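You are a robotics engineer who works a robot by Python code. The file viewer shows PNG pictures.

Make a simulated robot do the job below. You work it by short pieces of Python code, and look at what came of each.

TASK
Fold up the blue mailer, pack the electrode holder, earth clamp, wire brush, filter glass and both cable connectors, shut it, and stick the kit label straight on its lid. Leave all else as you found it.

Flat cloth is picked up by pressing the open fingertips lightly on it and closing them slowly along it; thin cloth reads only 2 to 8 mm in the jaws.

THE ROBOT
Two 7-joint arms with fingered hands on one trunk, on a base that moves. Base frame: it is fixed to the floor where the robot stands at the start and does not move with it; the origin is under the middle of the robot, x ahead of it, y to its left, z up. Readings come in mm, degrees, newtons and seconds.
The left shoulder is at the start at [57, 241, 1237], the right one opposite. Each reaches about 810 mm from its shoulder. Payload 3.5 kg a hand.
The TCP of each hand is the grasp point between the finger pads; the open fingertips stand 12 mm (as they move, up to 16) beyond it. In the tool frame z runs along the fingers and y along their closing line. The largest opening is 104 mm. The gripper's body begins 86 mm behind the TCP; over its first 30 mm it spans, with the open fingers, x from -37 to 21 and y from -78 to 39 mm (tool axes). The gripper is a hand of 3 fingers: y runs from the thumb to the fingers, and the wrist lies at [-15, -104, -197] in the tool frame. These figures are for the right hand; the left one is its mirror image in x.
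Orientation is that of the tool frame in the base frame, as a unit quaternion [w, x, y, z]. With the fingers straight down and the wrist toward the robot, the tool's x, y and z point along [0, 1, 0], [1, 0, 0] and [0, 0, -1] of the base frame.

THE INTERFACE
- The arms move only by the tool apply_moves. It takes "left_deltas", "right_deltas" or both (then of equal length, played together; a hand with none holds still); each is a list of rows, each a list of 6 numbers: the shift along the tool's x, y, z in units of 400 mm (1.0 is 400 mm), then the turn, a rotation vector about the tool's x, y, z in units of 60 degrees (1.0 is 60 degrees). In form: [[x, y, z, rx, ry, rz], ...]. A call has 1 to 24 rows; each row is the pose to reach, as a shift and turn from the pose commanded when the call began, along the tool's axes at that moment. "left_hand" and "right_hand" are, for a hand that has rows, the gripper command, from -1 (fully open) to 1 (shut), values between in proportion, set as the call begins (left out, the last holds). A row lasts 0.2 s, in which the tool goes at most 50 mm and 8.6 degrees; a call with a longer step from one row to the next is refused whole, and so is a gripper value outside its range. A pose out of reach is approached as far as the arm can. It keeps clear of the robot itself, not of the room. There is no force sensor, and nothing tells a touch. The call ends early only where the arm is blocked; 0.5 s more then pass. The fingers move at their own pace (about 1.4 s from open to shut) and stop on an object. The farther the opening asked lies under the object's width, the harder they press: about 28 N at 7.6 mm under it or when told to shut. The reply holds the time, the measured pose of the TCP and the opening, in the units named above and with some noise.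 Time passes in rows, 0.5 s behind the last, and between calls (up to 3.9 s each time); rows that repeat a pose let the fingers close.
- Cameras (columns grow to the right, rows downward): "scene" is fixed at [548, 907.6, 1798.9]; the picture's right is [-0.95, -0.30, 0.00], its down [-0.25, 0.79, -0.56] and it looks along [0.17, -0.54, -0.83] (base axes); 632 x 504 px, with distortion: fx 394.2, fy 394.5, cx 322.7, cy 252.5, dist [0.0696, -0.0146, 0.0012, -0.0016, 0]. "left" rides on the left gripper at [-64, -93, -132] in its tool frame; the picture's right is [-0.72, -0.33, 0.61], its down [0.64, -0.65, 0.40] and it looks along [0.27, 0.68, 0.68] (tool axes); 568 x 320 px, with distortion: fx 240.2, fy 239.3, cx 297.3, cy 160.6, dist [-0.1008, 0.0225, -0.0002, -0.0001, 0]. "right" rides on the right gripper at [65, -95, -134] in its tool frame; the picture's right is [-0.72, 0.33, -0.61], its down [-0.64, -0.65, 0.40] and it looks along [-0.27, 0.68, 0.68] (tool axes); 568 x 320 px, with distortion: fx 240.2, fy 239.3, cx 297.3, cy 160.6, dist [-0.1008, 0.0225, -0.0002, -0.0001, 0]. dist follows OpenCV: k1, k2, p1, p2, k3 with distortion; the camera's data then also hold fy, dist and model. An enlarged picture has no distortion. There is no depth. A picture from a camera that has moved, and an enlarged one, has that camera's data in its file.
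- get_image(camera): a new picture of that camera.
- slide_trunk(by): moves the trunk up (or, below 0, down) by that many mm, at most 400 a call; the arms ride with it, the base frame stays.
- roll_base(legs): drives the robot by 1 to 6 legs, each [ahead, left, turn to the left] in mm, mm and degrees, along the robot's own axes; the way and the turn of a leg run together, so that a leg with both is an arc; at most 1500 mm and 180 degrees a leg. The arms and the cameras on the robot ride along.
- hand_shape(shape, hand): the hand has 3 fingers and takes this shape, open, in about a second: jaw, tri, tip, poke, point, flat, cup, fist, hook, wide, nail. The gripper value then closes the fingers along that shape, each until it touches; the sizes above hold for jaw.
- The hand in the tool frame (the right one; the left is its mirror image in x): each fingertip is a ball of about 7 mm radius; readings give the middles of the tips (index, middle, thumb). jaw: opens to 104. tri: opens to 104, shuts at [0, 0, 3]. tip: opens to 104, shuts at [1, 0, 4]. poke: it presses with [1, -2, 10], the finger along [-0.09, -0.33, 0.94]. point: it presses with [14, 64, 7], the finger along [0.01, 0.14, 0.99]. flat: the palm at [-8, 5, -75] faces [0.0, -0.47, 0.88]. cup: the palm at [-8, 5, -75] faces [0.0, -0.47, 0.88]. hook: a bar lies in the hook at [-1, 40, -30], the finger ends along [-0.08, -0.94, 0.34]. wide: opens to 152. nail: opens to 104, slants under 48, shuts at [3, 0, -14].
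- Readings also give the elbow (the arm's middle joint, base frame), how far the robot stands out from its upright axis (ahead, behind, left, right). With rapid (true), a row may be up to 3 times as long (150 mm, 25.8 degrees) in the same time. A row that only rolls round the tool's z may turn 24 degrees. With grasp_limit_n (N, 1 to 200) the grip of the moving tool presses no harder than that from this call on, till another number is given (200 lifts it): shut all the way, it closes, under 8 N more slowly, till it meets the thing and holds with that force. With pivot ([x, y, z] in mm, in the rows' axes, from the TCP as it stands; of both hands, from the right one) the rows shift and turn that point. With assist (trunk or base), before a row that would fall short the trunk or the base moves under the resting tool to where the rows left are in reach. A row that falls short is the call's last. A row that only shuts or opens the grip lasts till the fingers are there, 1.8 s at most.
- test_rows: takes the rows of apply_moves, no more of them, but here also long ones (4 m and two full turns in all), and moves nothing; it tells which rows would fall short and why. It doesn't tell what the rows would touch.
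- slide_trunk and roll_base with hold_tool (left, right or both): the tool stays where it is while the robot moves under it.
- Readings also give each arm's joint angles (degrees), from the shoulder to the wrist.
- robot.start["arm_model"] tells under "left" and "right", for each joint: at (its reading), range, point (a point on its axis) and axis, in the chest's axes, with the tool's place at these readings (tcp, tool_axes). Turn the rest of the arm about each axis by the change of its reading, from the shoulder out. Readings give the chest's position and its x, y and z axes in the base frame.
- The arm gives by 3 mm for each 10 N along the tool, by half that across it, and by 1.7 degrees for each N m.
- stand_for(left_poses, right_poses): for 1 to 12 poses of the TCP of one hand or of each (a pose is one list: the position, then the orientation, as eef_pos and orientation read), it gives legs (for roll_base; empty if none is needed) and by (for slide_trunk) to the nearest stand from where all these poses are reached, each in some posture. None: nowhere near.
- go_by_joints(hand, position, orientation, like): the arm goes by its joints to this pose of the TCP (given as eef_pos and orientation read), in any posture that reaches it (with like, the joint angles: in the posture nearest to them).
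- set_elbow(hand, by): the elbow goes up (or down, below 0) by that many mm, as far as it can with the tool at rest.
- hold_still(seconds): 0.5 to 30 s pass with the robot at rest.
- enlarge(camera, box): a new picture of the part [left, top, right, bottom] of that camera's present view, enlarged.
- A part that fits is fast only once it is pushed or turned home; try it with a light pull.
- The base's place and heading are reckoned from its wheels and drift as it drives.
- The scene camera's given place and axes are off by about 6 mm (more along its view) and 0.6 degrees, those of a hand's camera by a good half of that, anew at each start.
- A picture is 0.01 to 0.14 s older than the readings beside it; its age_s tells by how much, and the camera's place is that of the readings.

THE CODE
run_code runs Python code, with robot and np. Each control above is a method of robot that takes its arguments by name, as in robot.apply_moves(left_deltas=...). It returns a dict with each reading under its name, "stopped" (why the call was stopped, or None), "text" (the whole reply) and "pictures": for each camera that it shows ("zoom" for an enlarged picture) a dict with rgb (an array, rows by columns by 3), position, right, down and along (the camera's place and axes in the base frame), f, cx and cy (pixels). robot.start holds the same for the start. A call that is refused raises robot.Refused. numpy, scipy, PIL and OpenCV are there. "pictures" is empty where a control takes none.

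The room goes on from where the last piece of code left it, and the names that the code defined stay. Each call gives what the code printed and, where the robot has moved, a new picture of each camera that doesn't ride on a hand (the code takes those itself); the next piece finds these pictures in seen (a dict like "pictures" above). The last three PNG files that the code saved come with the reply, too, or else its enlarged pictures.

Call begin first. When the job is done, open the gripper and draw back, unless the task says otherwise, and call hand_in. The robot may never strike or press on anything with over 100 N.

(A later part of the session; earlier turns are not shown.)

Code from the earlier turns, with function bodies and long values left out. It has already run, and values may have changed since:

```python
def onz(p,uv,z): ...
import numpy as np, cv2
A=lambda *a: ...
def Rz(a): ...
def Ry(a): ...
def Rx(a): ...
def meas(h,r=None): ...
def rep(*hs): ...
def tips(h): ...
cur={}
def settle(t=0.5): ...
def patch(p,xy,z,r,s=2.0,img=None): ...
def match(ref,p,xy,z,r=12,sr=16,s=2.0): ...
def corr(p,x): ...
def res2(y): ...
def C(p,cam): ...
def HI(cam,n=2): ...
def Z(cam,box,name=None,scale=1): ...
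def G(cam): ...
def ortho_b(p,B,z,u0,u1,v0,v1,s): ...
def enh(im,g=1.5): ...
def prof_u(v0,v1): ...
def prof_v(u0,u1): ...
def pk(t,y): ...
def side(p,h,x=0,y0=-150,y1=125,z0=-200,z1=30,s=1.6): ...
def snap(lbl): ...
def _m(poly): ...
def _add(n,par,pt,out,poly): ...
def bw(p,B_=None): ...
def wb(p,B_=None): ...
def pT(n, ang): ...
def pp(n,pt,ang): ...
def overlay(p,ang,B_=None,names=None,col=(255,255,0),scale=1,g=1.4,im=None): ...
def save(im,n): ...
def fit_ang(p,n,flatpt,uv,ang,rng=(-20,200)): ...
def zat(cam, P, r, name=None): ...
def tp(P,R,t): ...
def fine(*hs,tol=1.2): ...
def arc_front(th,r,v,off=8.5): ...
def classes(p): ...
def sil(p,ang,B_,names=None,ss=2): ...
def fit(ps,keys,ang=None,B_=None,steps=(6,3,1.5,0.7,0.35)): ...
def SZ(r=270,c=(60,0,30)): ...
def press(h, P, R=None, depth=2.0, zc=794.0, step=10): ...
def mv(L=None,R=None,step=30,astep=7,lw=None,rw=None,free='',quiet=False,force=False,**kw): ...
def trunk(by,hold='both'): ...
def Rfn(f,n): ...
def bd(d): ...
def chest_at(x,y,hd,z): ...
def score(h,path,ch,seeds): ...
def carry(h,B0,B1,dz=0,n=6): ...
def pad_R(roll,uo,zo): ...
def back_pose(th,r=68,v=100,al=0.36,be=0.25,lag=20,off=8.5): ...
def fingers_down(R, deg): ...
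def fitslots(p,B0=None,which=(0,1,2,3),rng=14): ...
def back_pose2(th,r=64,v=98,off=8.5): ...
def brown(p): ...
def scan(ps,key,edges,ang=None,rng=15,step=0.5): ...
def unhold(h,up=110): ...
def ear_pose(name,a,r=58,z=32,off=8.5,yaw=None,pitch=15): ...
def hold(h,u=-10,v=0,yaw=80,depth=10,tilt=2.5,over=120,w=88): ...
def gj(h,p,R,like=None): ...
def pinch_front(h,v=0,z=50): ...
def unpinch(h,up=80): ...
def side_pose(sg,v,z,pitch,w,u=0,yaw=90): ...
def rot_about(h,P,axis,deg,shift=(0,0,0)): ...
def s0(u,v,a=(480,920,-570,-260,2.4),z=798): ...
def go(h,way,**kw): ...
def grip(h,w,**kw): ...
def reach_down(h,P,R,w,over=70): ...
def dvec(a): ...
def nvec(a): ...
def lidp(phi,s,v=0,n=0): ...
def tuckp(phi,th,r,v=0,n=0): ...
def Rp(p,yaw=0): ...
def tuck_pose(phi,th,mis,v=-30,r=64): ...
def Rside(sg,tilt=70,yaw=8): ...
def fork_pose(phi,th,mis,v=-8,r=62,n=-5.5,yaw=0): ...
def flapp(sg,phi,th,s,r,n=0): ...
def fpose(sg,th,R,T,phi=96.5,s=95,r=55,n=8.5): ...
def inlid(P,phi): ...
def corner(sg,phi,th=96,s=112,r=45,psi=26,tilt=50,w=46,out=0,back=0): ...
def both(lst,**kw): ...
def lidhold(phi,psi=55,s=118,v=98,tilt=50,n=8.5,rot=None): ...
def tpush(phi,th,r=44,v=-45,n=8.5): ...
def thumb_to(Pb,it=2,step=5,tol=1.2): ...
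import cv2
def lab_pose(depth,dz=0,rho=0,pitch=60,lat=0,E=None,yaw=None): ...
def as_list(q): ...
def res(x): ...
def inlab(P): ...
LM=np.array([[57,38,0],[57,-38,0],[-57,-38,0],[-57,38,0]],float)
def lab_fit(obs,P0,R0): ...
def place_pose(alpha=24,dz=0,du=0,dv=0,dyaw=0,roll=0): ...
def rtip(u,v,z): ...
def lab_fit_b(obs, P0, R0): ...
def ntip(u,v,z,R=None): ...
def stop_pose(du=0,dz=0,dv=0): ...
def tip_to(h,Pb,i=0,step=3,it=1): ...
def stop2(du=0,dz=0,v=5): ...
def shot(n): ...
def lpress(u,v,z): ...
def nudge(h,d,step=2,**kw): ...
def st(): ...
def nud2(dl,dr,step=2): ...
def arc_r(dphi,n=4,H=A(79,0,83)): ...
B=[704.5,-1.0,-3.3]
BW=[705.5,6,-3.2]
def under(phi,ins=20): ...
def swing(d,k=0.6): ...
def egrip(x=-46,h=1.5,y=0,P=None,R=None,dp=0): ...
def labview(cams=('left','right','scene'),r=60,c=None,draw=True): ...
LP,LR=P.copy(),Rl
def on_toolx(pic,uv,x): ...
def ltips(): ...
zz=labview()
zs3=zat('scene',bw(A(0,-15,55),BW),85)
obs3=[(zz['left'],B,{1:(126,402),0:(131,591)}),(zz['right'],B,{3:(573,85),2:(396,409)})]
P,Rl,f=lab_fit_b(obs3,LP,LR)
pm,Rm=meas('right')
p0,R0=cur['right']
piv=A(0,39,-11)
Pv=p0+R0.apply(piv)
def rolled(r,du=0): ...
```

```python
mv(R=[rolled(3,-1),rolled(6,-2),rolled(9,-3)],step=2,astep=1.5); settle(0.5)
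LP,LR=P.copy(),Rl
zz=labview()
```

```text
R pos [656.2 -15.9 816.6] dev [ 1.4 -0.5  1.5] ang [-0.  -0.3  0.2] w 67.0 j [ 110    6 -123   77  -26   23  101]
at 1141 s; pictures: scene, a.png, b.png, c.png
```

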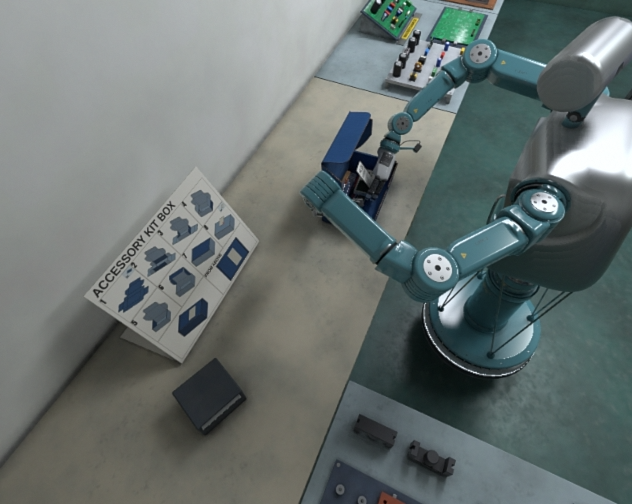

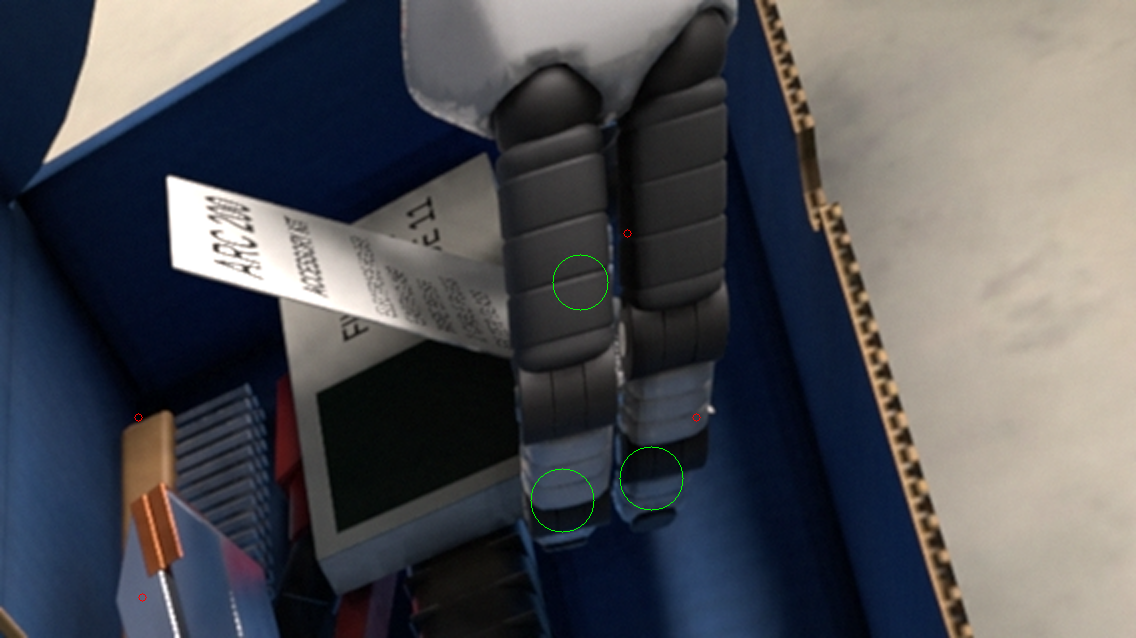

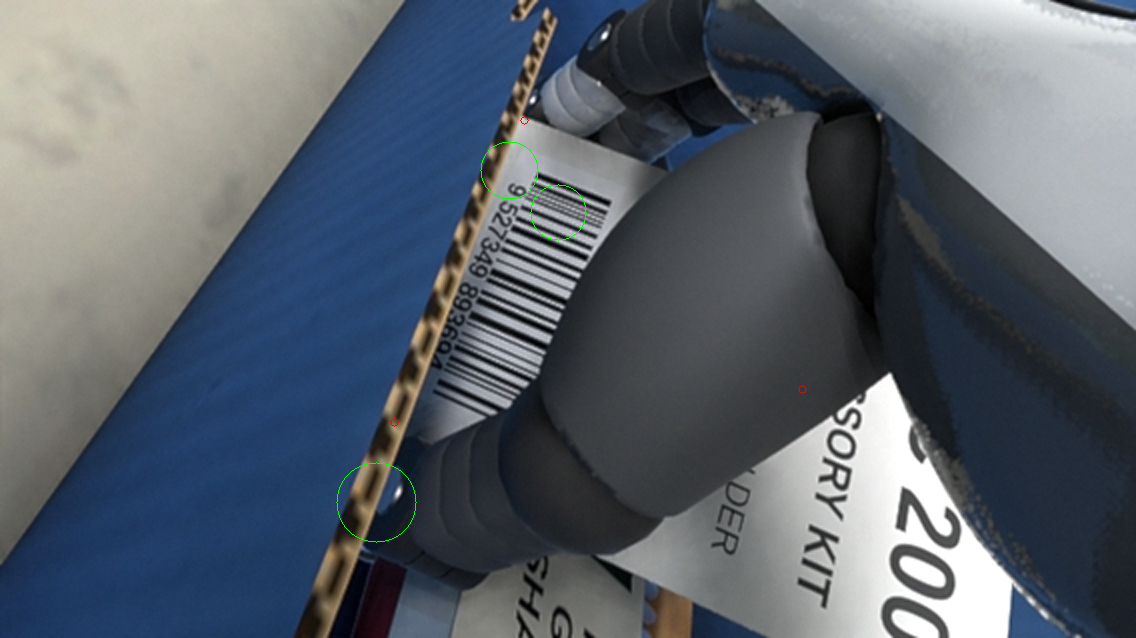

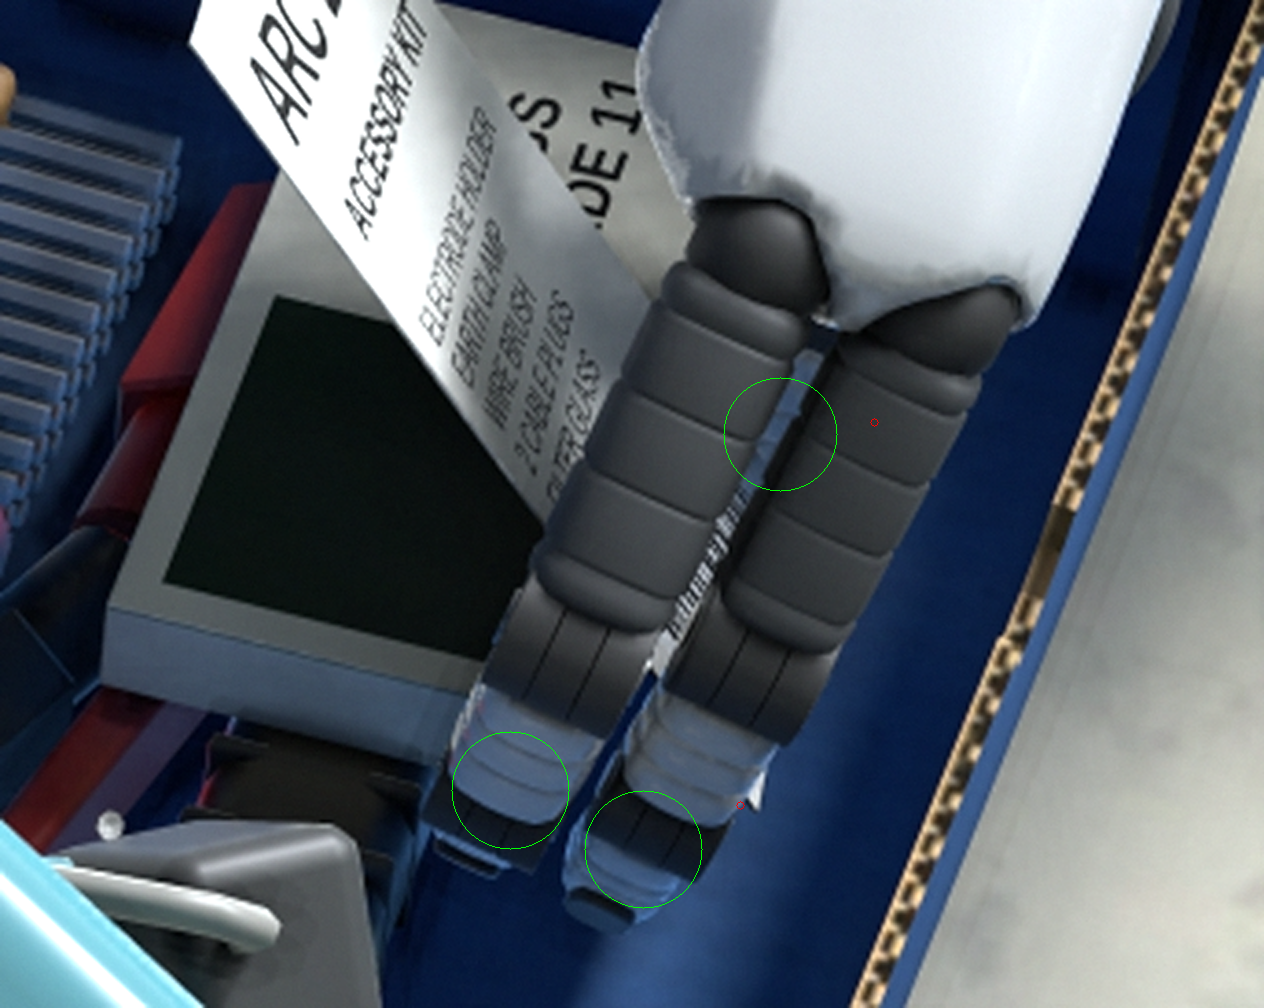

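```python
obs4=[(zz['left'],B,{1:(167,176),0:(172,267),3:(713,409)}),(zz['scene'],BW,{0:(189,42),3:(761,808)})]
zr=zat('right',bw(A(0,-25,75)),75); save(cv2.resize(np.array(enh(zr['rgb'],1.3)),None,fx=2,fy=2,interpolation=cv2.INTER_CUBIC),'b')
zs3=zat('scene',bw(A(0,-15,70),BW),85); save(cv2.resize(np.array(enh(zs3['rgb'],1.3)),None,fx=2,fy=2,interpolation=cv2.INTER_CUBIC),'c')
P,Rl,f=lab_fit_b(obs4,LP+A(-5,-5,20),Ry(-40)*Rx(10)); print(np.round(P,1),Rl.as_euler('ZYX',degrees=True),np.round(f,1)); print(np.round(P+Rl.apply(LM),1).tolist())
pm,Rm=meas('right')
for s in (38,-38):
    print('edge in tool',[np.round(Rm.inv().apply(bw(P+Rl.apply([x,s,0]))-pm),1) for x in (-57,-45,-30)])
print([np.round(Rm.inv().apply(t-pm),1) for t in tips('right')])
```

```text
[-19.9 -25.6  74.9] [-12.  -43.   27.4] [-1.  -0.3 -3.3  2.1 -2.   1.6  1.8 -0.8  2.7  1.3]
[[16.2, 1.2, 126.6], [25.5, -69.7, 101.0], [-56.0, -52.4, 23.2], [-65.3, 18.5, 48.8]]
edge in tool [array([15.6, 38.2, -9.8]), array([  5.5,  37.6, -16.2]), array([ -7.2,  36.8, -24.2])]
edge in tool [array([ 10.9, -36.1,   5.4]), array([  0.7, -36.7,  -1. ]), array([-11.9, -37.6,  -9. ])]
[array([ 5.2, 37.5,  3.5]), array([-11.8,  37.8,   3.5]), array([  1. , -43.8,   2.6])]
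at 1141 s; pictures: b.png, c.png
```

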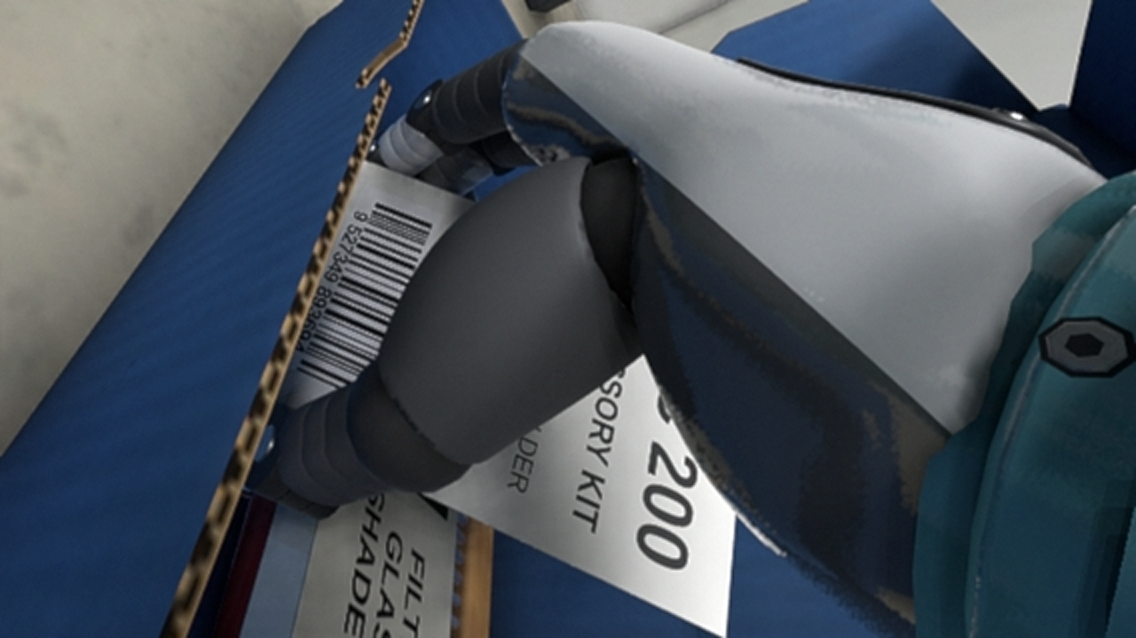

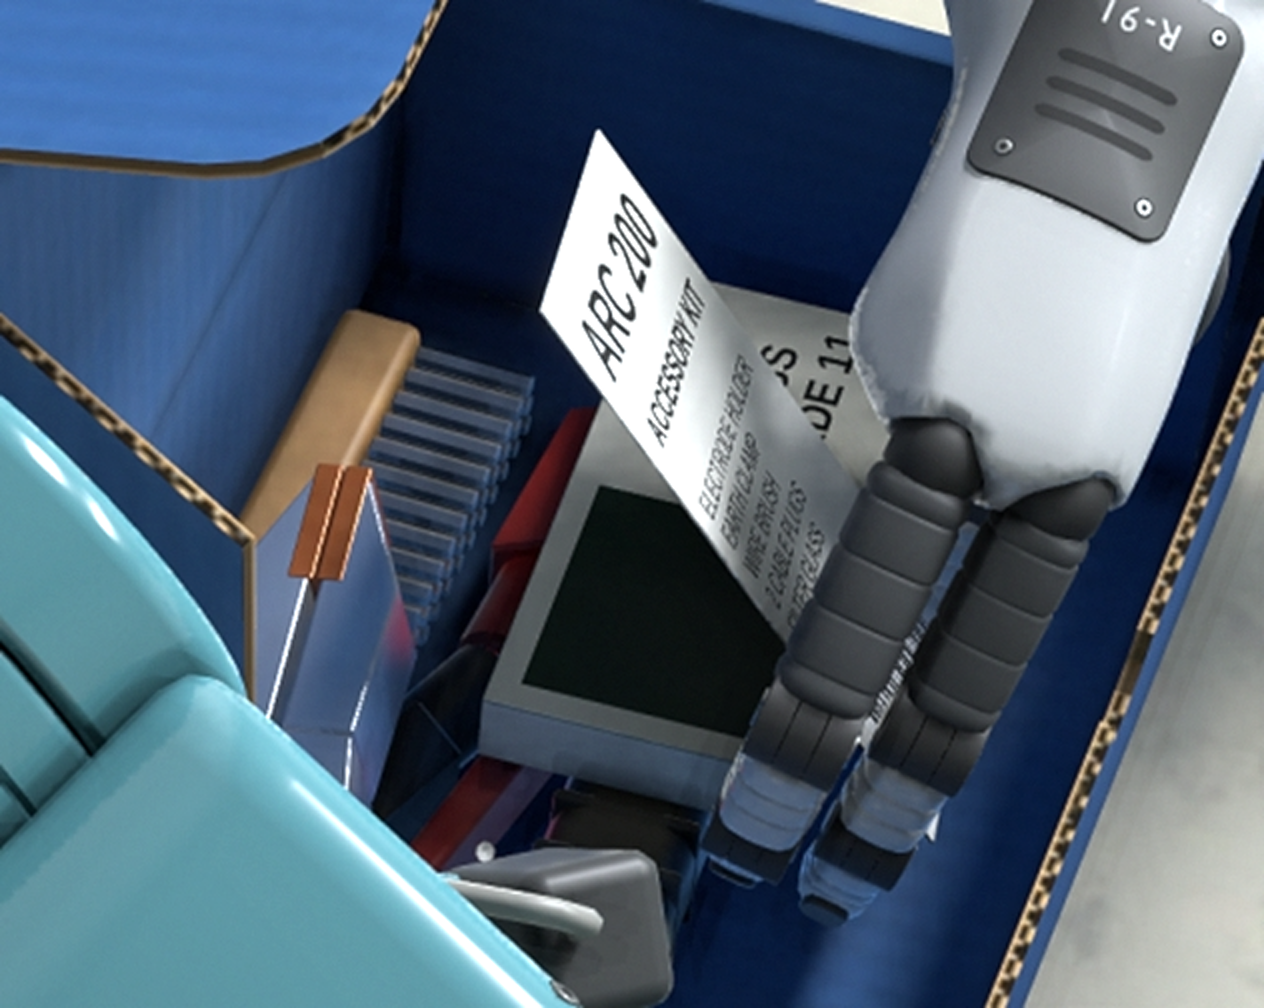

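```python
nudge('right',(-1,0,12),step=3)
z=zat('scene',bw(A(0,-15,70),BW),85); save(enh(z['rgb'],1.3),'a')
nudge('right',(-2,0,20),step=4)
z=zat('scene',bw(A(0,-15,70),BW),85); save(enh(z['rgb'],1.3),'b')
zl=zat('left',bw(A(0,-15,70)),85); save(cv2.resize(np.array(enh(zl['rgb'],1.3)),None,fx=2,fy=2,interpolation=cv2.INTER_CUBIC),'c'); rep('right')
```

```text
right tips [array([-53.7,  22. ,  47.9])] dev [ 1.4  1.6 -0.7]
right tips [array([-56.7,  19.9,  68.7])] dev [ 0.1 -0.5  0.1]
R pos [652.  -15.8 847.2] dev [ 0.1 -0.5  0.1] ang [-0.  -0.2  0.1] w 66.4 j [ 115    7 -123   80  -24   24  103]
at 1144 s; pictures: scene, a.png, b.png, c.png
```

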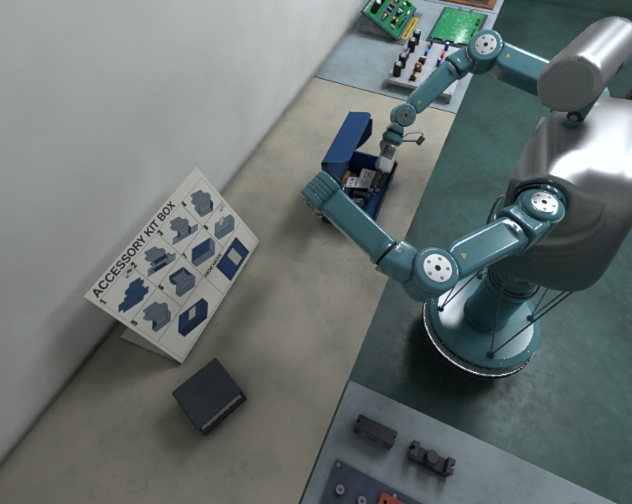

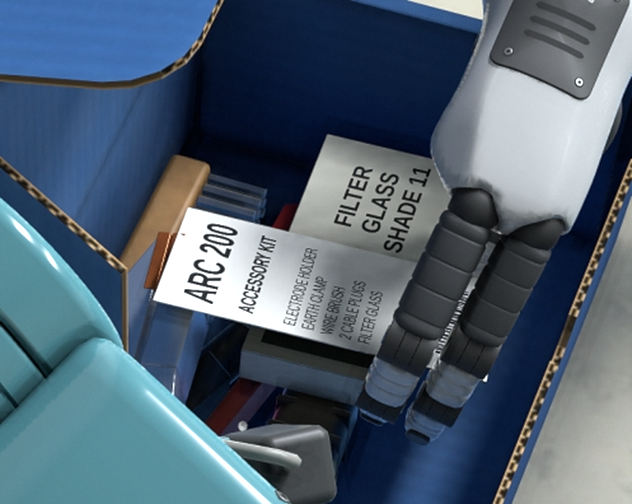

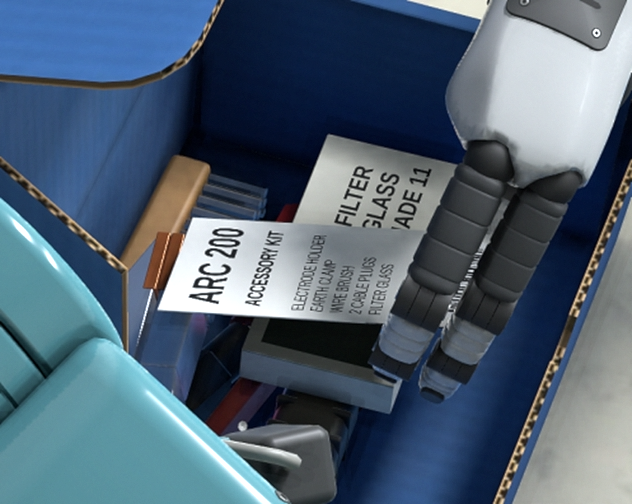

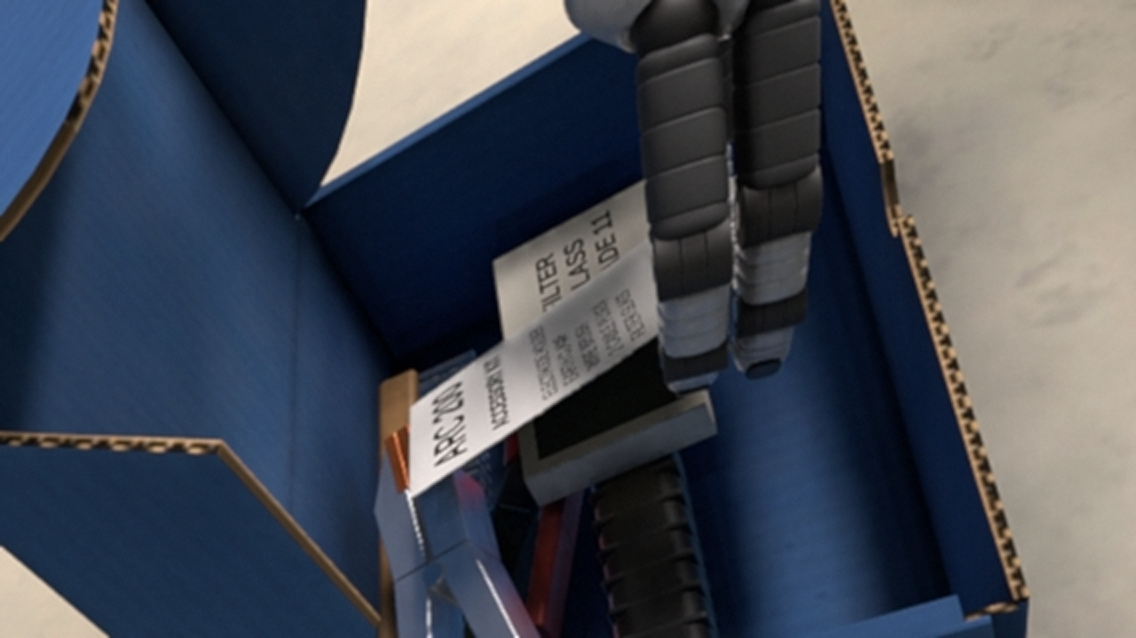

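```python
nudge('right',(-2,0,22),step=4)
z=zat('scene',bw(A(0,-15,80),BW),85); save(enh(z['rgb'],1.3),'a')
zl=zat('left',bw(A(0,-15,80)),85); save(cv2.resize(np.array(enh(zl['rgb'],1.3)),None,fx=2,fy=2,interpolation=cv2.INTER_CUBIC),'c'); rep('right')
zr=zat('right',bw(A(-30,-20,85)),70); save(cv2.resize(np.array(enh(zr['rgb'],1.3)),None,fx=2,fy=2,interpolation=cv2.INTER_CUBIC),'b')
```

```text
right tips [array([-58.1,  24.4,  92.5])] dev [1.2 0.9 1.8]
R pos [651.1 -14.3 870.9] dev [1.2 0.9 1.8] ang [-0.  -0.2  0.1] w 68.2 j [ 116    7 -121   81  -27   25  107]
at 1146 s; pictures: scene, a.png, c.png, b.png
```

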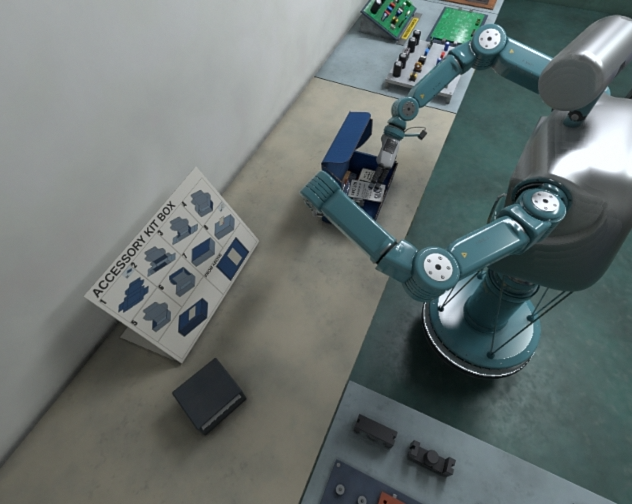

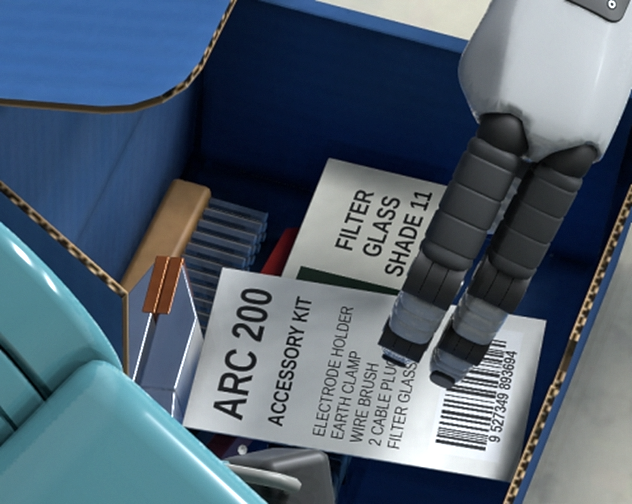

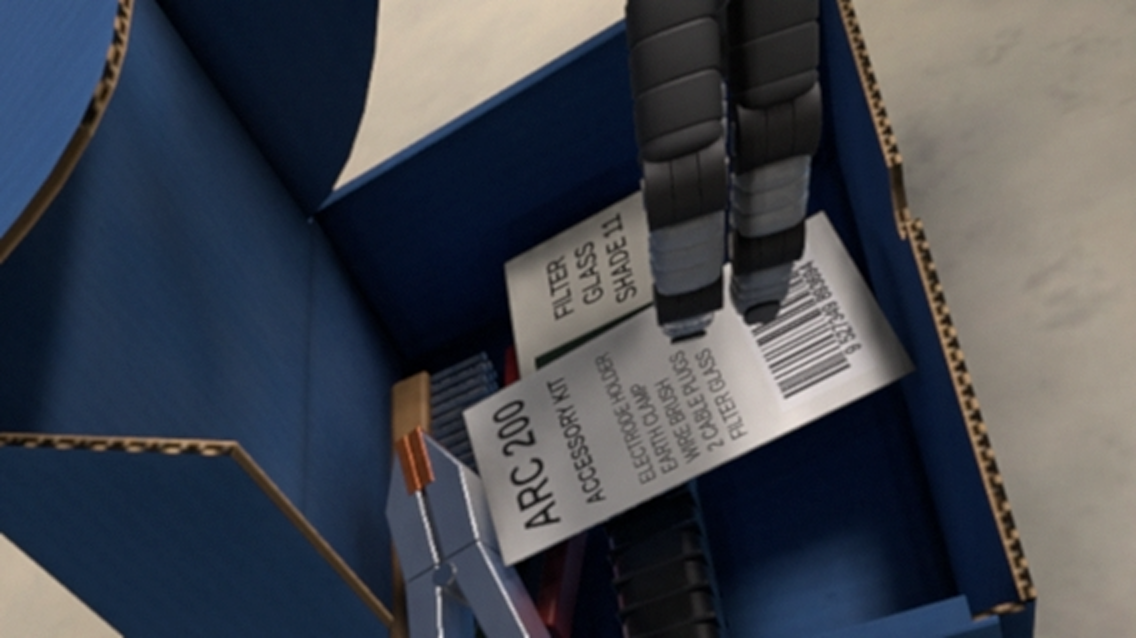

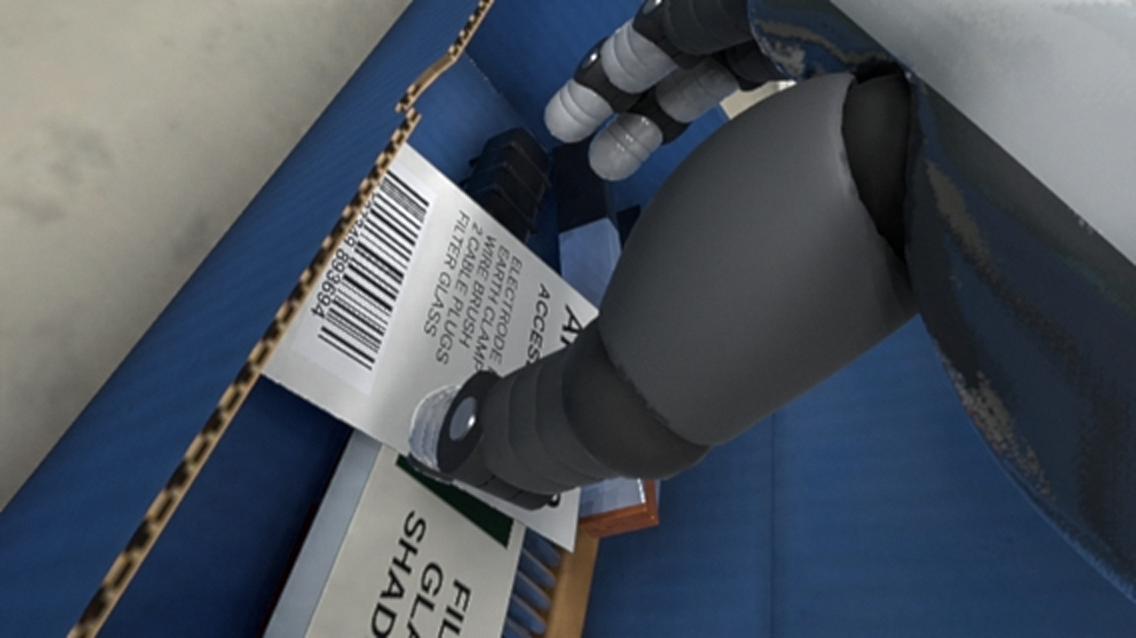

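```python
obs5=[(zl,B,{1:(462,411),0:(506,566),3:(914,368),2:(823,211)}),(zr,B,{1:(574,551),3:(407,143)})]
P,Rl,f=lab_fit_b(obs5,A(-24,0,43),Rz(10)); print(np.round(P,1),Rl.as_euler('ZYX',degrees=True),np.round(f,1)); print(np.round(P+Rl.apply(LM),1).tolist())
for uv in ((382,445),(345,520),(315,600)): print(np.round(wb(onz(zr,[[(uv[0]-.5)/2,(uv[1]-.5)/2]],780+42.5)[0]),1))
for uv in ((318,480),(295,540),(275,590)): print('red',[np.round(wb(onz(zr,[[(uv[0]-.5)/2,(uv[1]-.5)/2]],780+zt)[0]),1) for zt in (5,15,28)])
```

```text
[-21.6  -6.2  43.4] [6.7 1.7 0.6] [ -2.3   3.   -9.3   2.   -9.    0.   -6.   -1.4  -1.6   6.8 -18.2 -26.8]
[[30.6, 38.2, 42.0], [39.4, -37.3, 41.3], [-73.8, -50.5, 44.7], [-82.6, 24.9, 45.5]]
[-37.7 -47.6  42.5]
[-38.8 -65.2  42.5]
[-37.7 -80.3  42.5]
red [array([-26.5, -45.9,   5. ]), array([-32.6, -50.2,  15. ]), array([-40.5, -55.8,  28. ])]
red [array([-24.9, -60.4,   5. ]), array([-31.1, -63.9,  15. ]), array([-39.1, -68.5,  28. ])]
red [array([-23.9, -71.5,   5. ]), array([-30.2, -74.4,  15. ]), array([-38.3, -78.2,  28. ])]
at 1146 s; pictures: none, as the robot has not moved
```

```python
LP,LR=A(-22,-6,43),Rz(7)
mv(R=egrip(x=-24,h=75,dp=-5),step=10,rw=92,grasp_limit_n=200); settle(0.6)
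zz=labview(r=75,c=A(-22,-6,43))
```

```text
R pos [659.3  -5.5 897.1] dev [ 1.1  1.8 -0.9] ang [-0.2 -0.3  0.3] w 92.4 j [ 119   -4 -121   62  -25   49  108]
at 1148 s; pictures: scene, a.png, b.png, c.png
```

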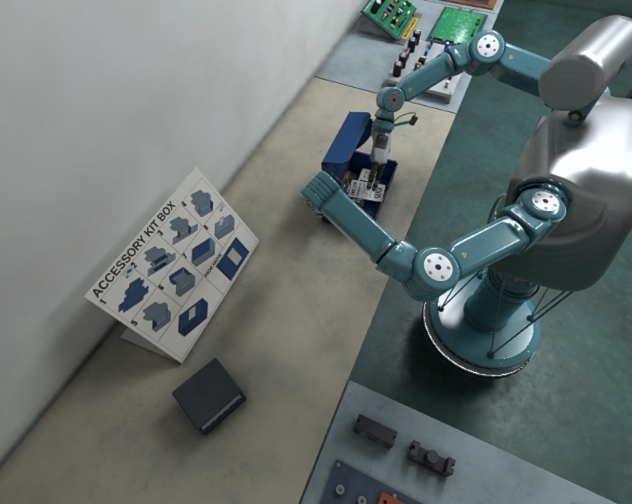

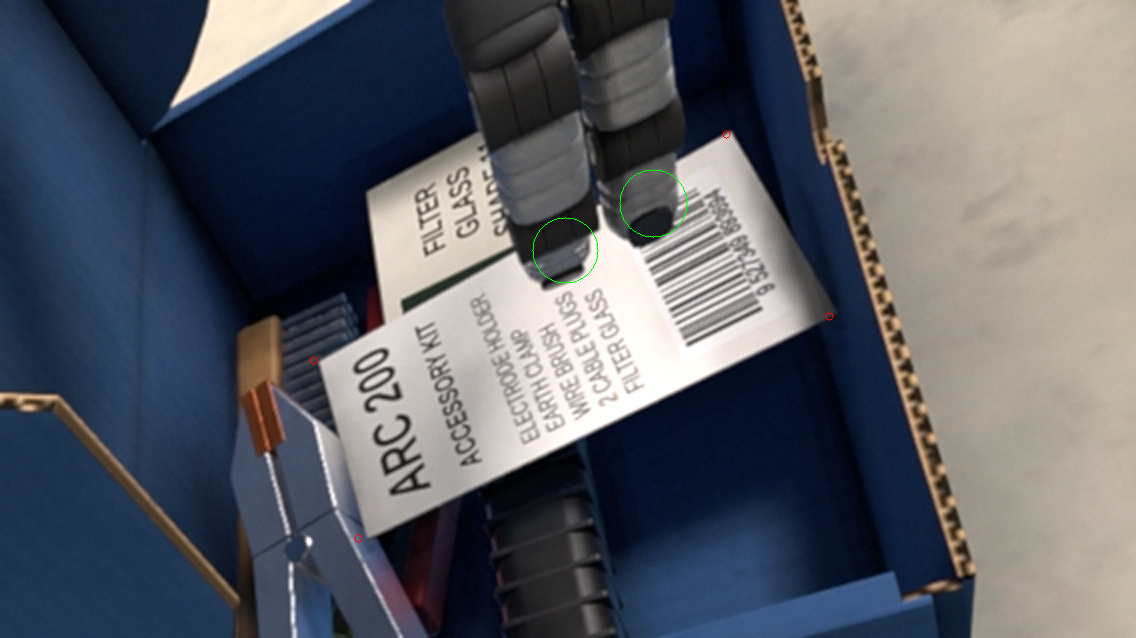

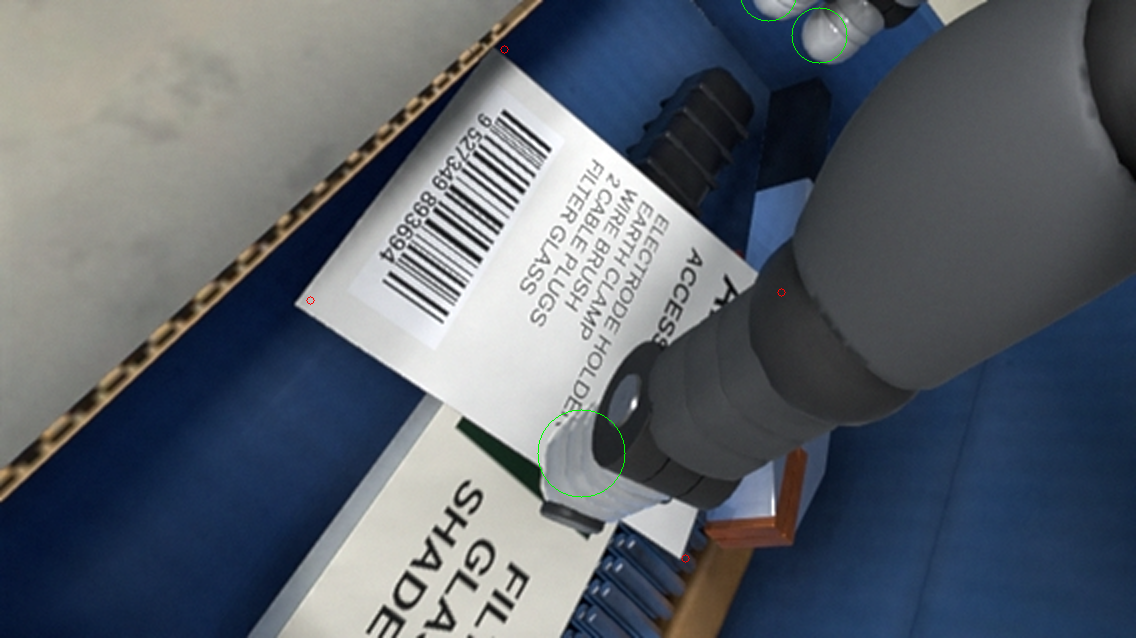

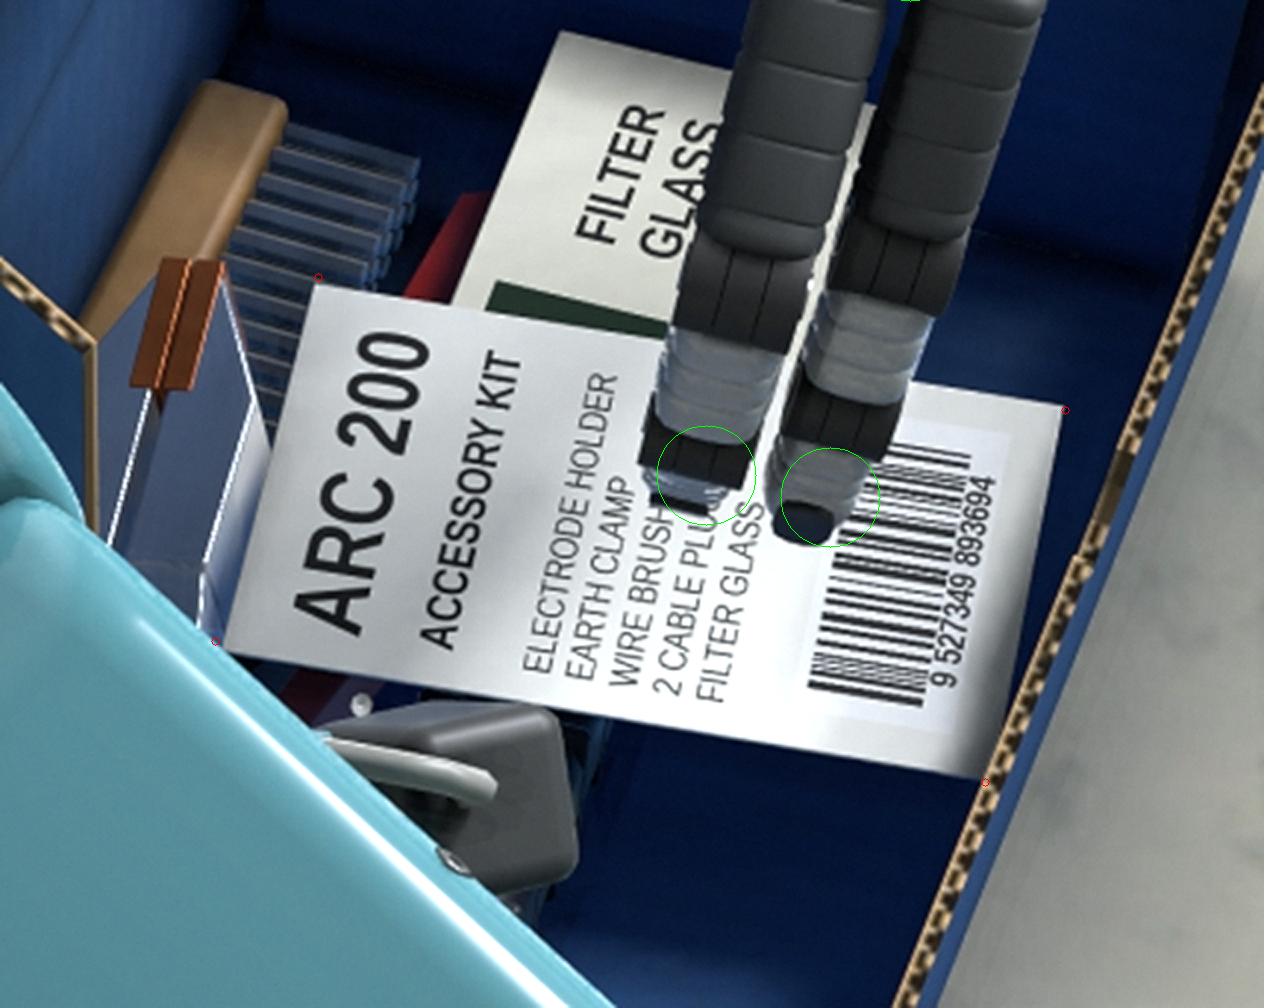

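```python
obs5=[(zz['left'],B,{1:(319,361),0:(366,538),3:(835,314),2:(733,131)}),(zz['right'],B,{1:(682,559),3:(497,49),2:(294,304)})]
P,Rl,f=lab_fit_b(obs5,LP,LR); print(np.round(P,1),Rl.as_euler('ZYX',degrees=True),np.round(f,1)); print(np.round(P+Rl.apply(LM),1).tolist())
LP,LR=P.copy(),Rl
for uv in ((443,402),(370,495),(275,637)):
    q=wb(onz(zz['right'],[[(uv[0]-.5)/2,(uv[1]-.5)/2]],780+LP[2])[0]); print(np.round(q,1),np.round(LR.inv().apply(q-LP),1))
```

```text
[-23.4  -7.1  41.8] [ 7.4 -0.2 -0.1] [-0.7 -1.6 -0.5 -1.9  1.8 -0.6 -2.1  1.4 -3.6 -0.8 -2.6  0.8  4.5 -0.6]
[[28.3, 37.8, 41.9], [38.0, -37.5, 42.0], [-75.0, -52.1, 41.7], [-84.8, 23.2, 41.6]]
[-36.7 -47.5  41.8] [-18.3 -38.3   0. ]
[-37.2 -69.1  41.8] [-21.6 -59.7  -0. ]
[-35.3 -94.9  41.8] [-23.1 -85.5  -0. ]
at 1148 s; pictures: none, as the robot has not moved
```

```python
mv(R=egrip(x=-32,y=-1.5,h=20,dp=-4),step=10,rw=98)
mv(R=egrip(x=-32,y=-1.5,h=2,dp=-4),step=4); settle(0.5); ltips()
zz=labview(r=65,c=A(-40,-6,43))
```

```text
R pos [649.7 -10.1 842.1] dev [0.8 0.4 0.4] ang [-0.3 -0.1  0.5] w 100.0 j [ 109   -2 -117   63  -36   47  111]
R pos [648.4  -9.4 823.7] dev [-0.5  1.2  0. ] ang [-0.3 -0.2  0.5] w 95.7 j [ 107   -2 -115   62  -40   46  111]
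[array([-38.1,  55.3,  -3.2]), array([-21.5,  55.2,  -1.9]), array([-31.4, -57.2,  -0.6])]
at 1151 s; pictures: scene, a.png, b.png, c.png
```

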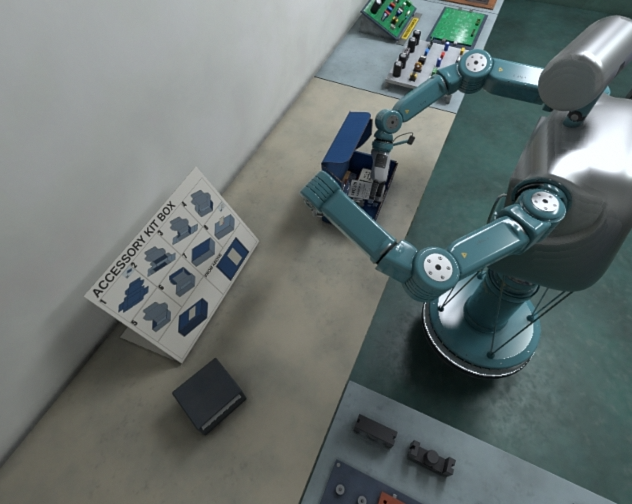

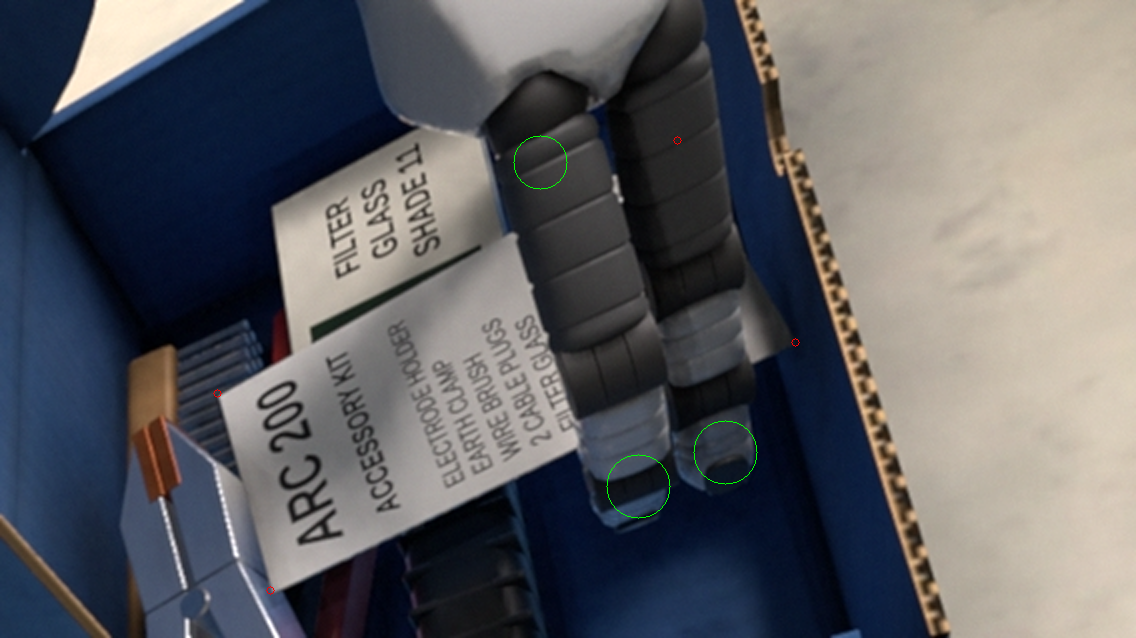

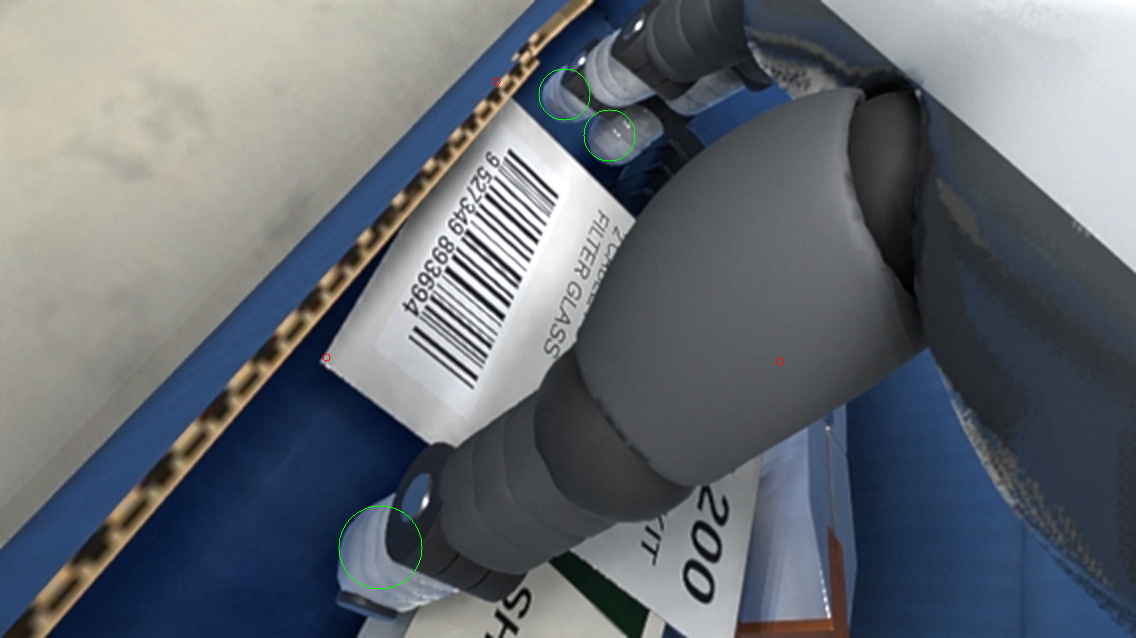

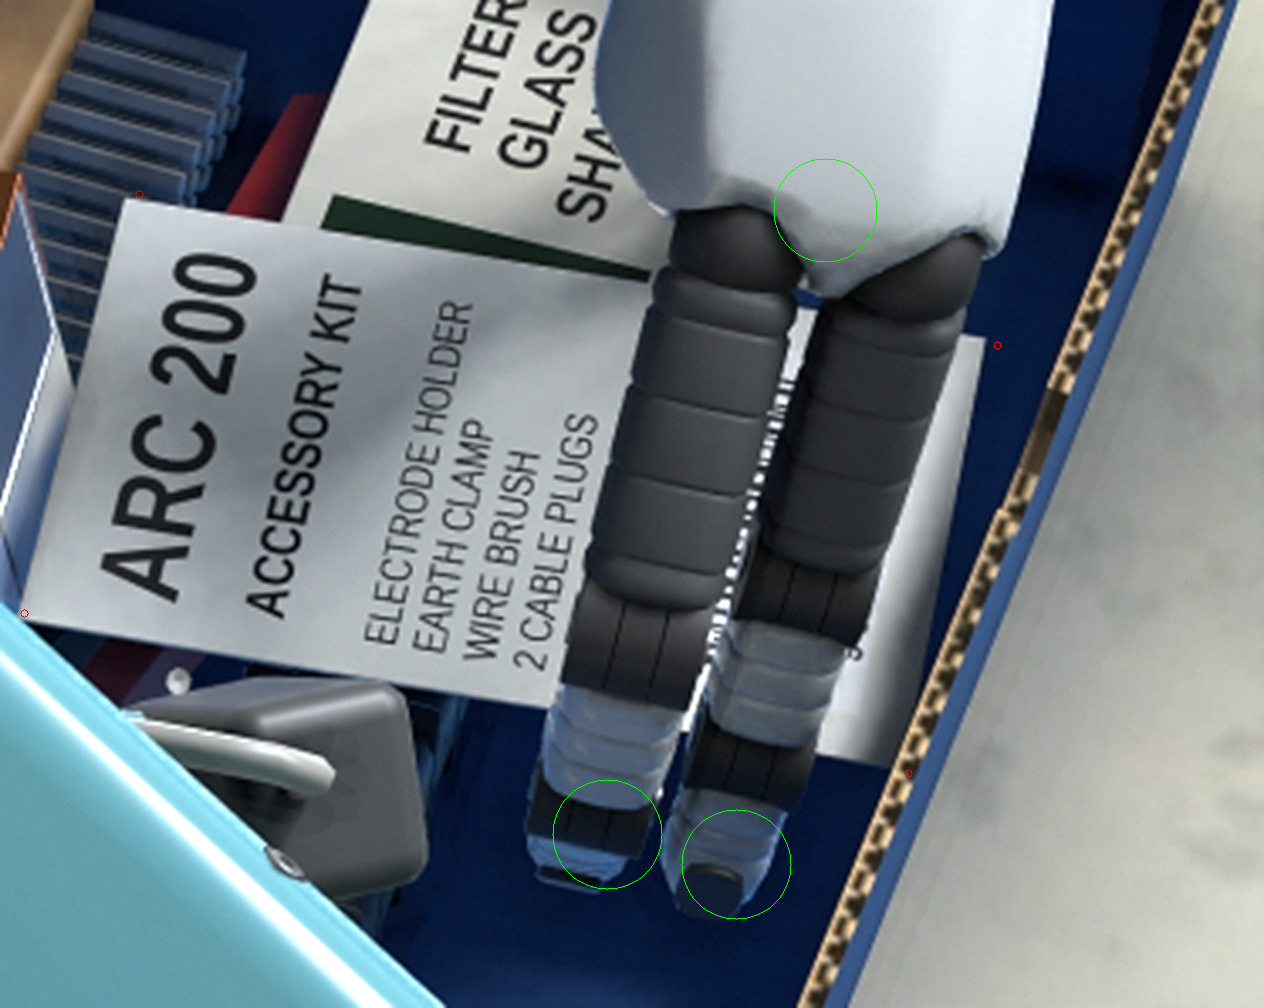

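```python
mv(R=egrip(x=-31,y=-1.5,h=-6,dp=-3),step=3)
mv(R=egrip(x=-31,y=-1.5,h=-12,dp=-3),step=3); settle(0.5); ltips()
z=zat('scene',bw(A(-30,-6,43),BW),75); save(enh(z['rgb'],1.3),'d')
grip('right',76,grasp_limit_n=3); ltips()
grip('right',52,grasp_limit_n=3); ltips()
for k in range(2):
    settle(1.0); rep('right'); ltips()
zz=labview(r=70,c=A(-30,-6,43))
```

```text
R pos [650.3  -9.5 816.5] dev [0.4 1.  0.8] ang [-0.1  0.1  0.4] w 95.7 j [ 104   -2 -113   59  -42   49  111]
R pos [649.5  -9.1 809.8] dev [-0.5  1.4  0.1] ang [-0.1  0.1  0.4] w 95.7 j [ 102   -2 -110   59  -47   50  113]
[array([-37.2,  55.6, -16.2]), array([-20.6,  55.5, -15.3]), array([-30.7, -57. , -14.3])]
R pos [649.5  -9.1 810. ] dev [-0.5  1.4  0.3] ang [-0.1  0.1  0.4] w 76.5 j [ 102   -2 -110   59  -46   50  113]
[array([-36.9,  43.5, -15.8]), array([-21.2,  45.7, -14.9]), array([-30.9, -44.7, -14.9])]
R pos [649.5  -9.2 810. ] dev [-0.5  1.3  0.3] ang [-0.1  0.1  0.4] w 64.0 j [ 102   -2 -110   59  -46   50  113]
[array([-37.2,  38. , -15.8]), array([-20.5,  37.4, -15.4]), array([-31.4, -39.8, -14.5])]
R pos [649.5  -9.2 810. ] dev [-0.5  1.3  0.3] ang [-0.1  0.1  0.4] w 63.6 j [ 102   -2 -110   59  -46   50  113]
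[array([-37.2,  38. , -15.8]), array([-20.5,  37.4, -15.4]), array([-31.4, -39.8, -14.5])]
R pos [649.5  -9.1 810. ] dev [-0.5  1.4  0.3] ang [-0.1  0.1  0.4] w 62.5 j [ 102   -2 -110   59  -46   50  113]
[array([-36.5,  38.4, -15.8]), array([-20.5,  37.5, -15.4]), array([-32. , -39.8, -14.9])]
at 1158 s; pictures: scene, a.png, b.png, c.png
```

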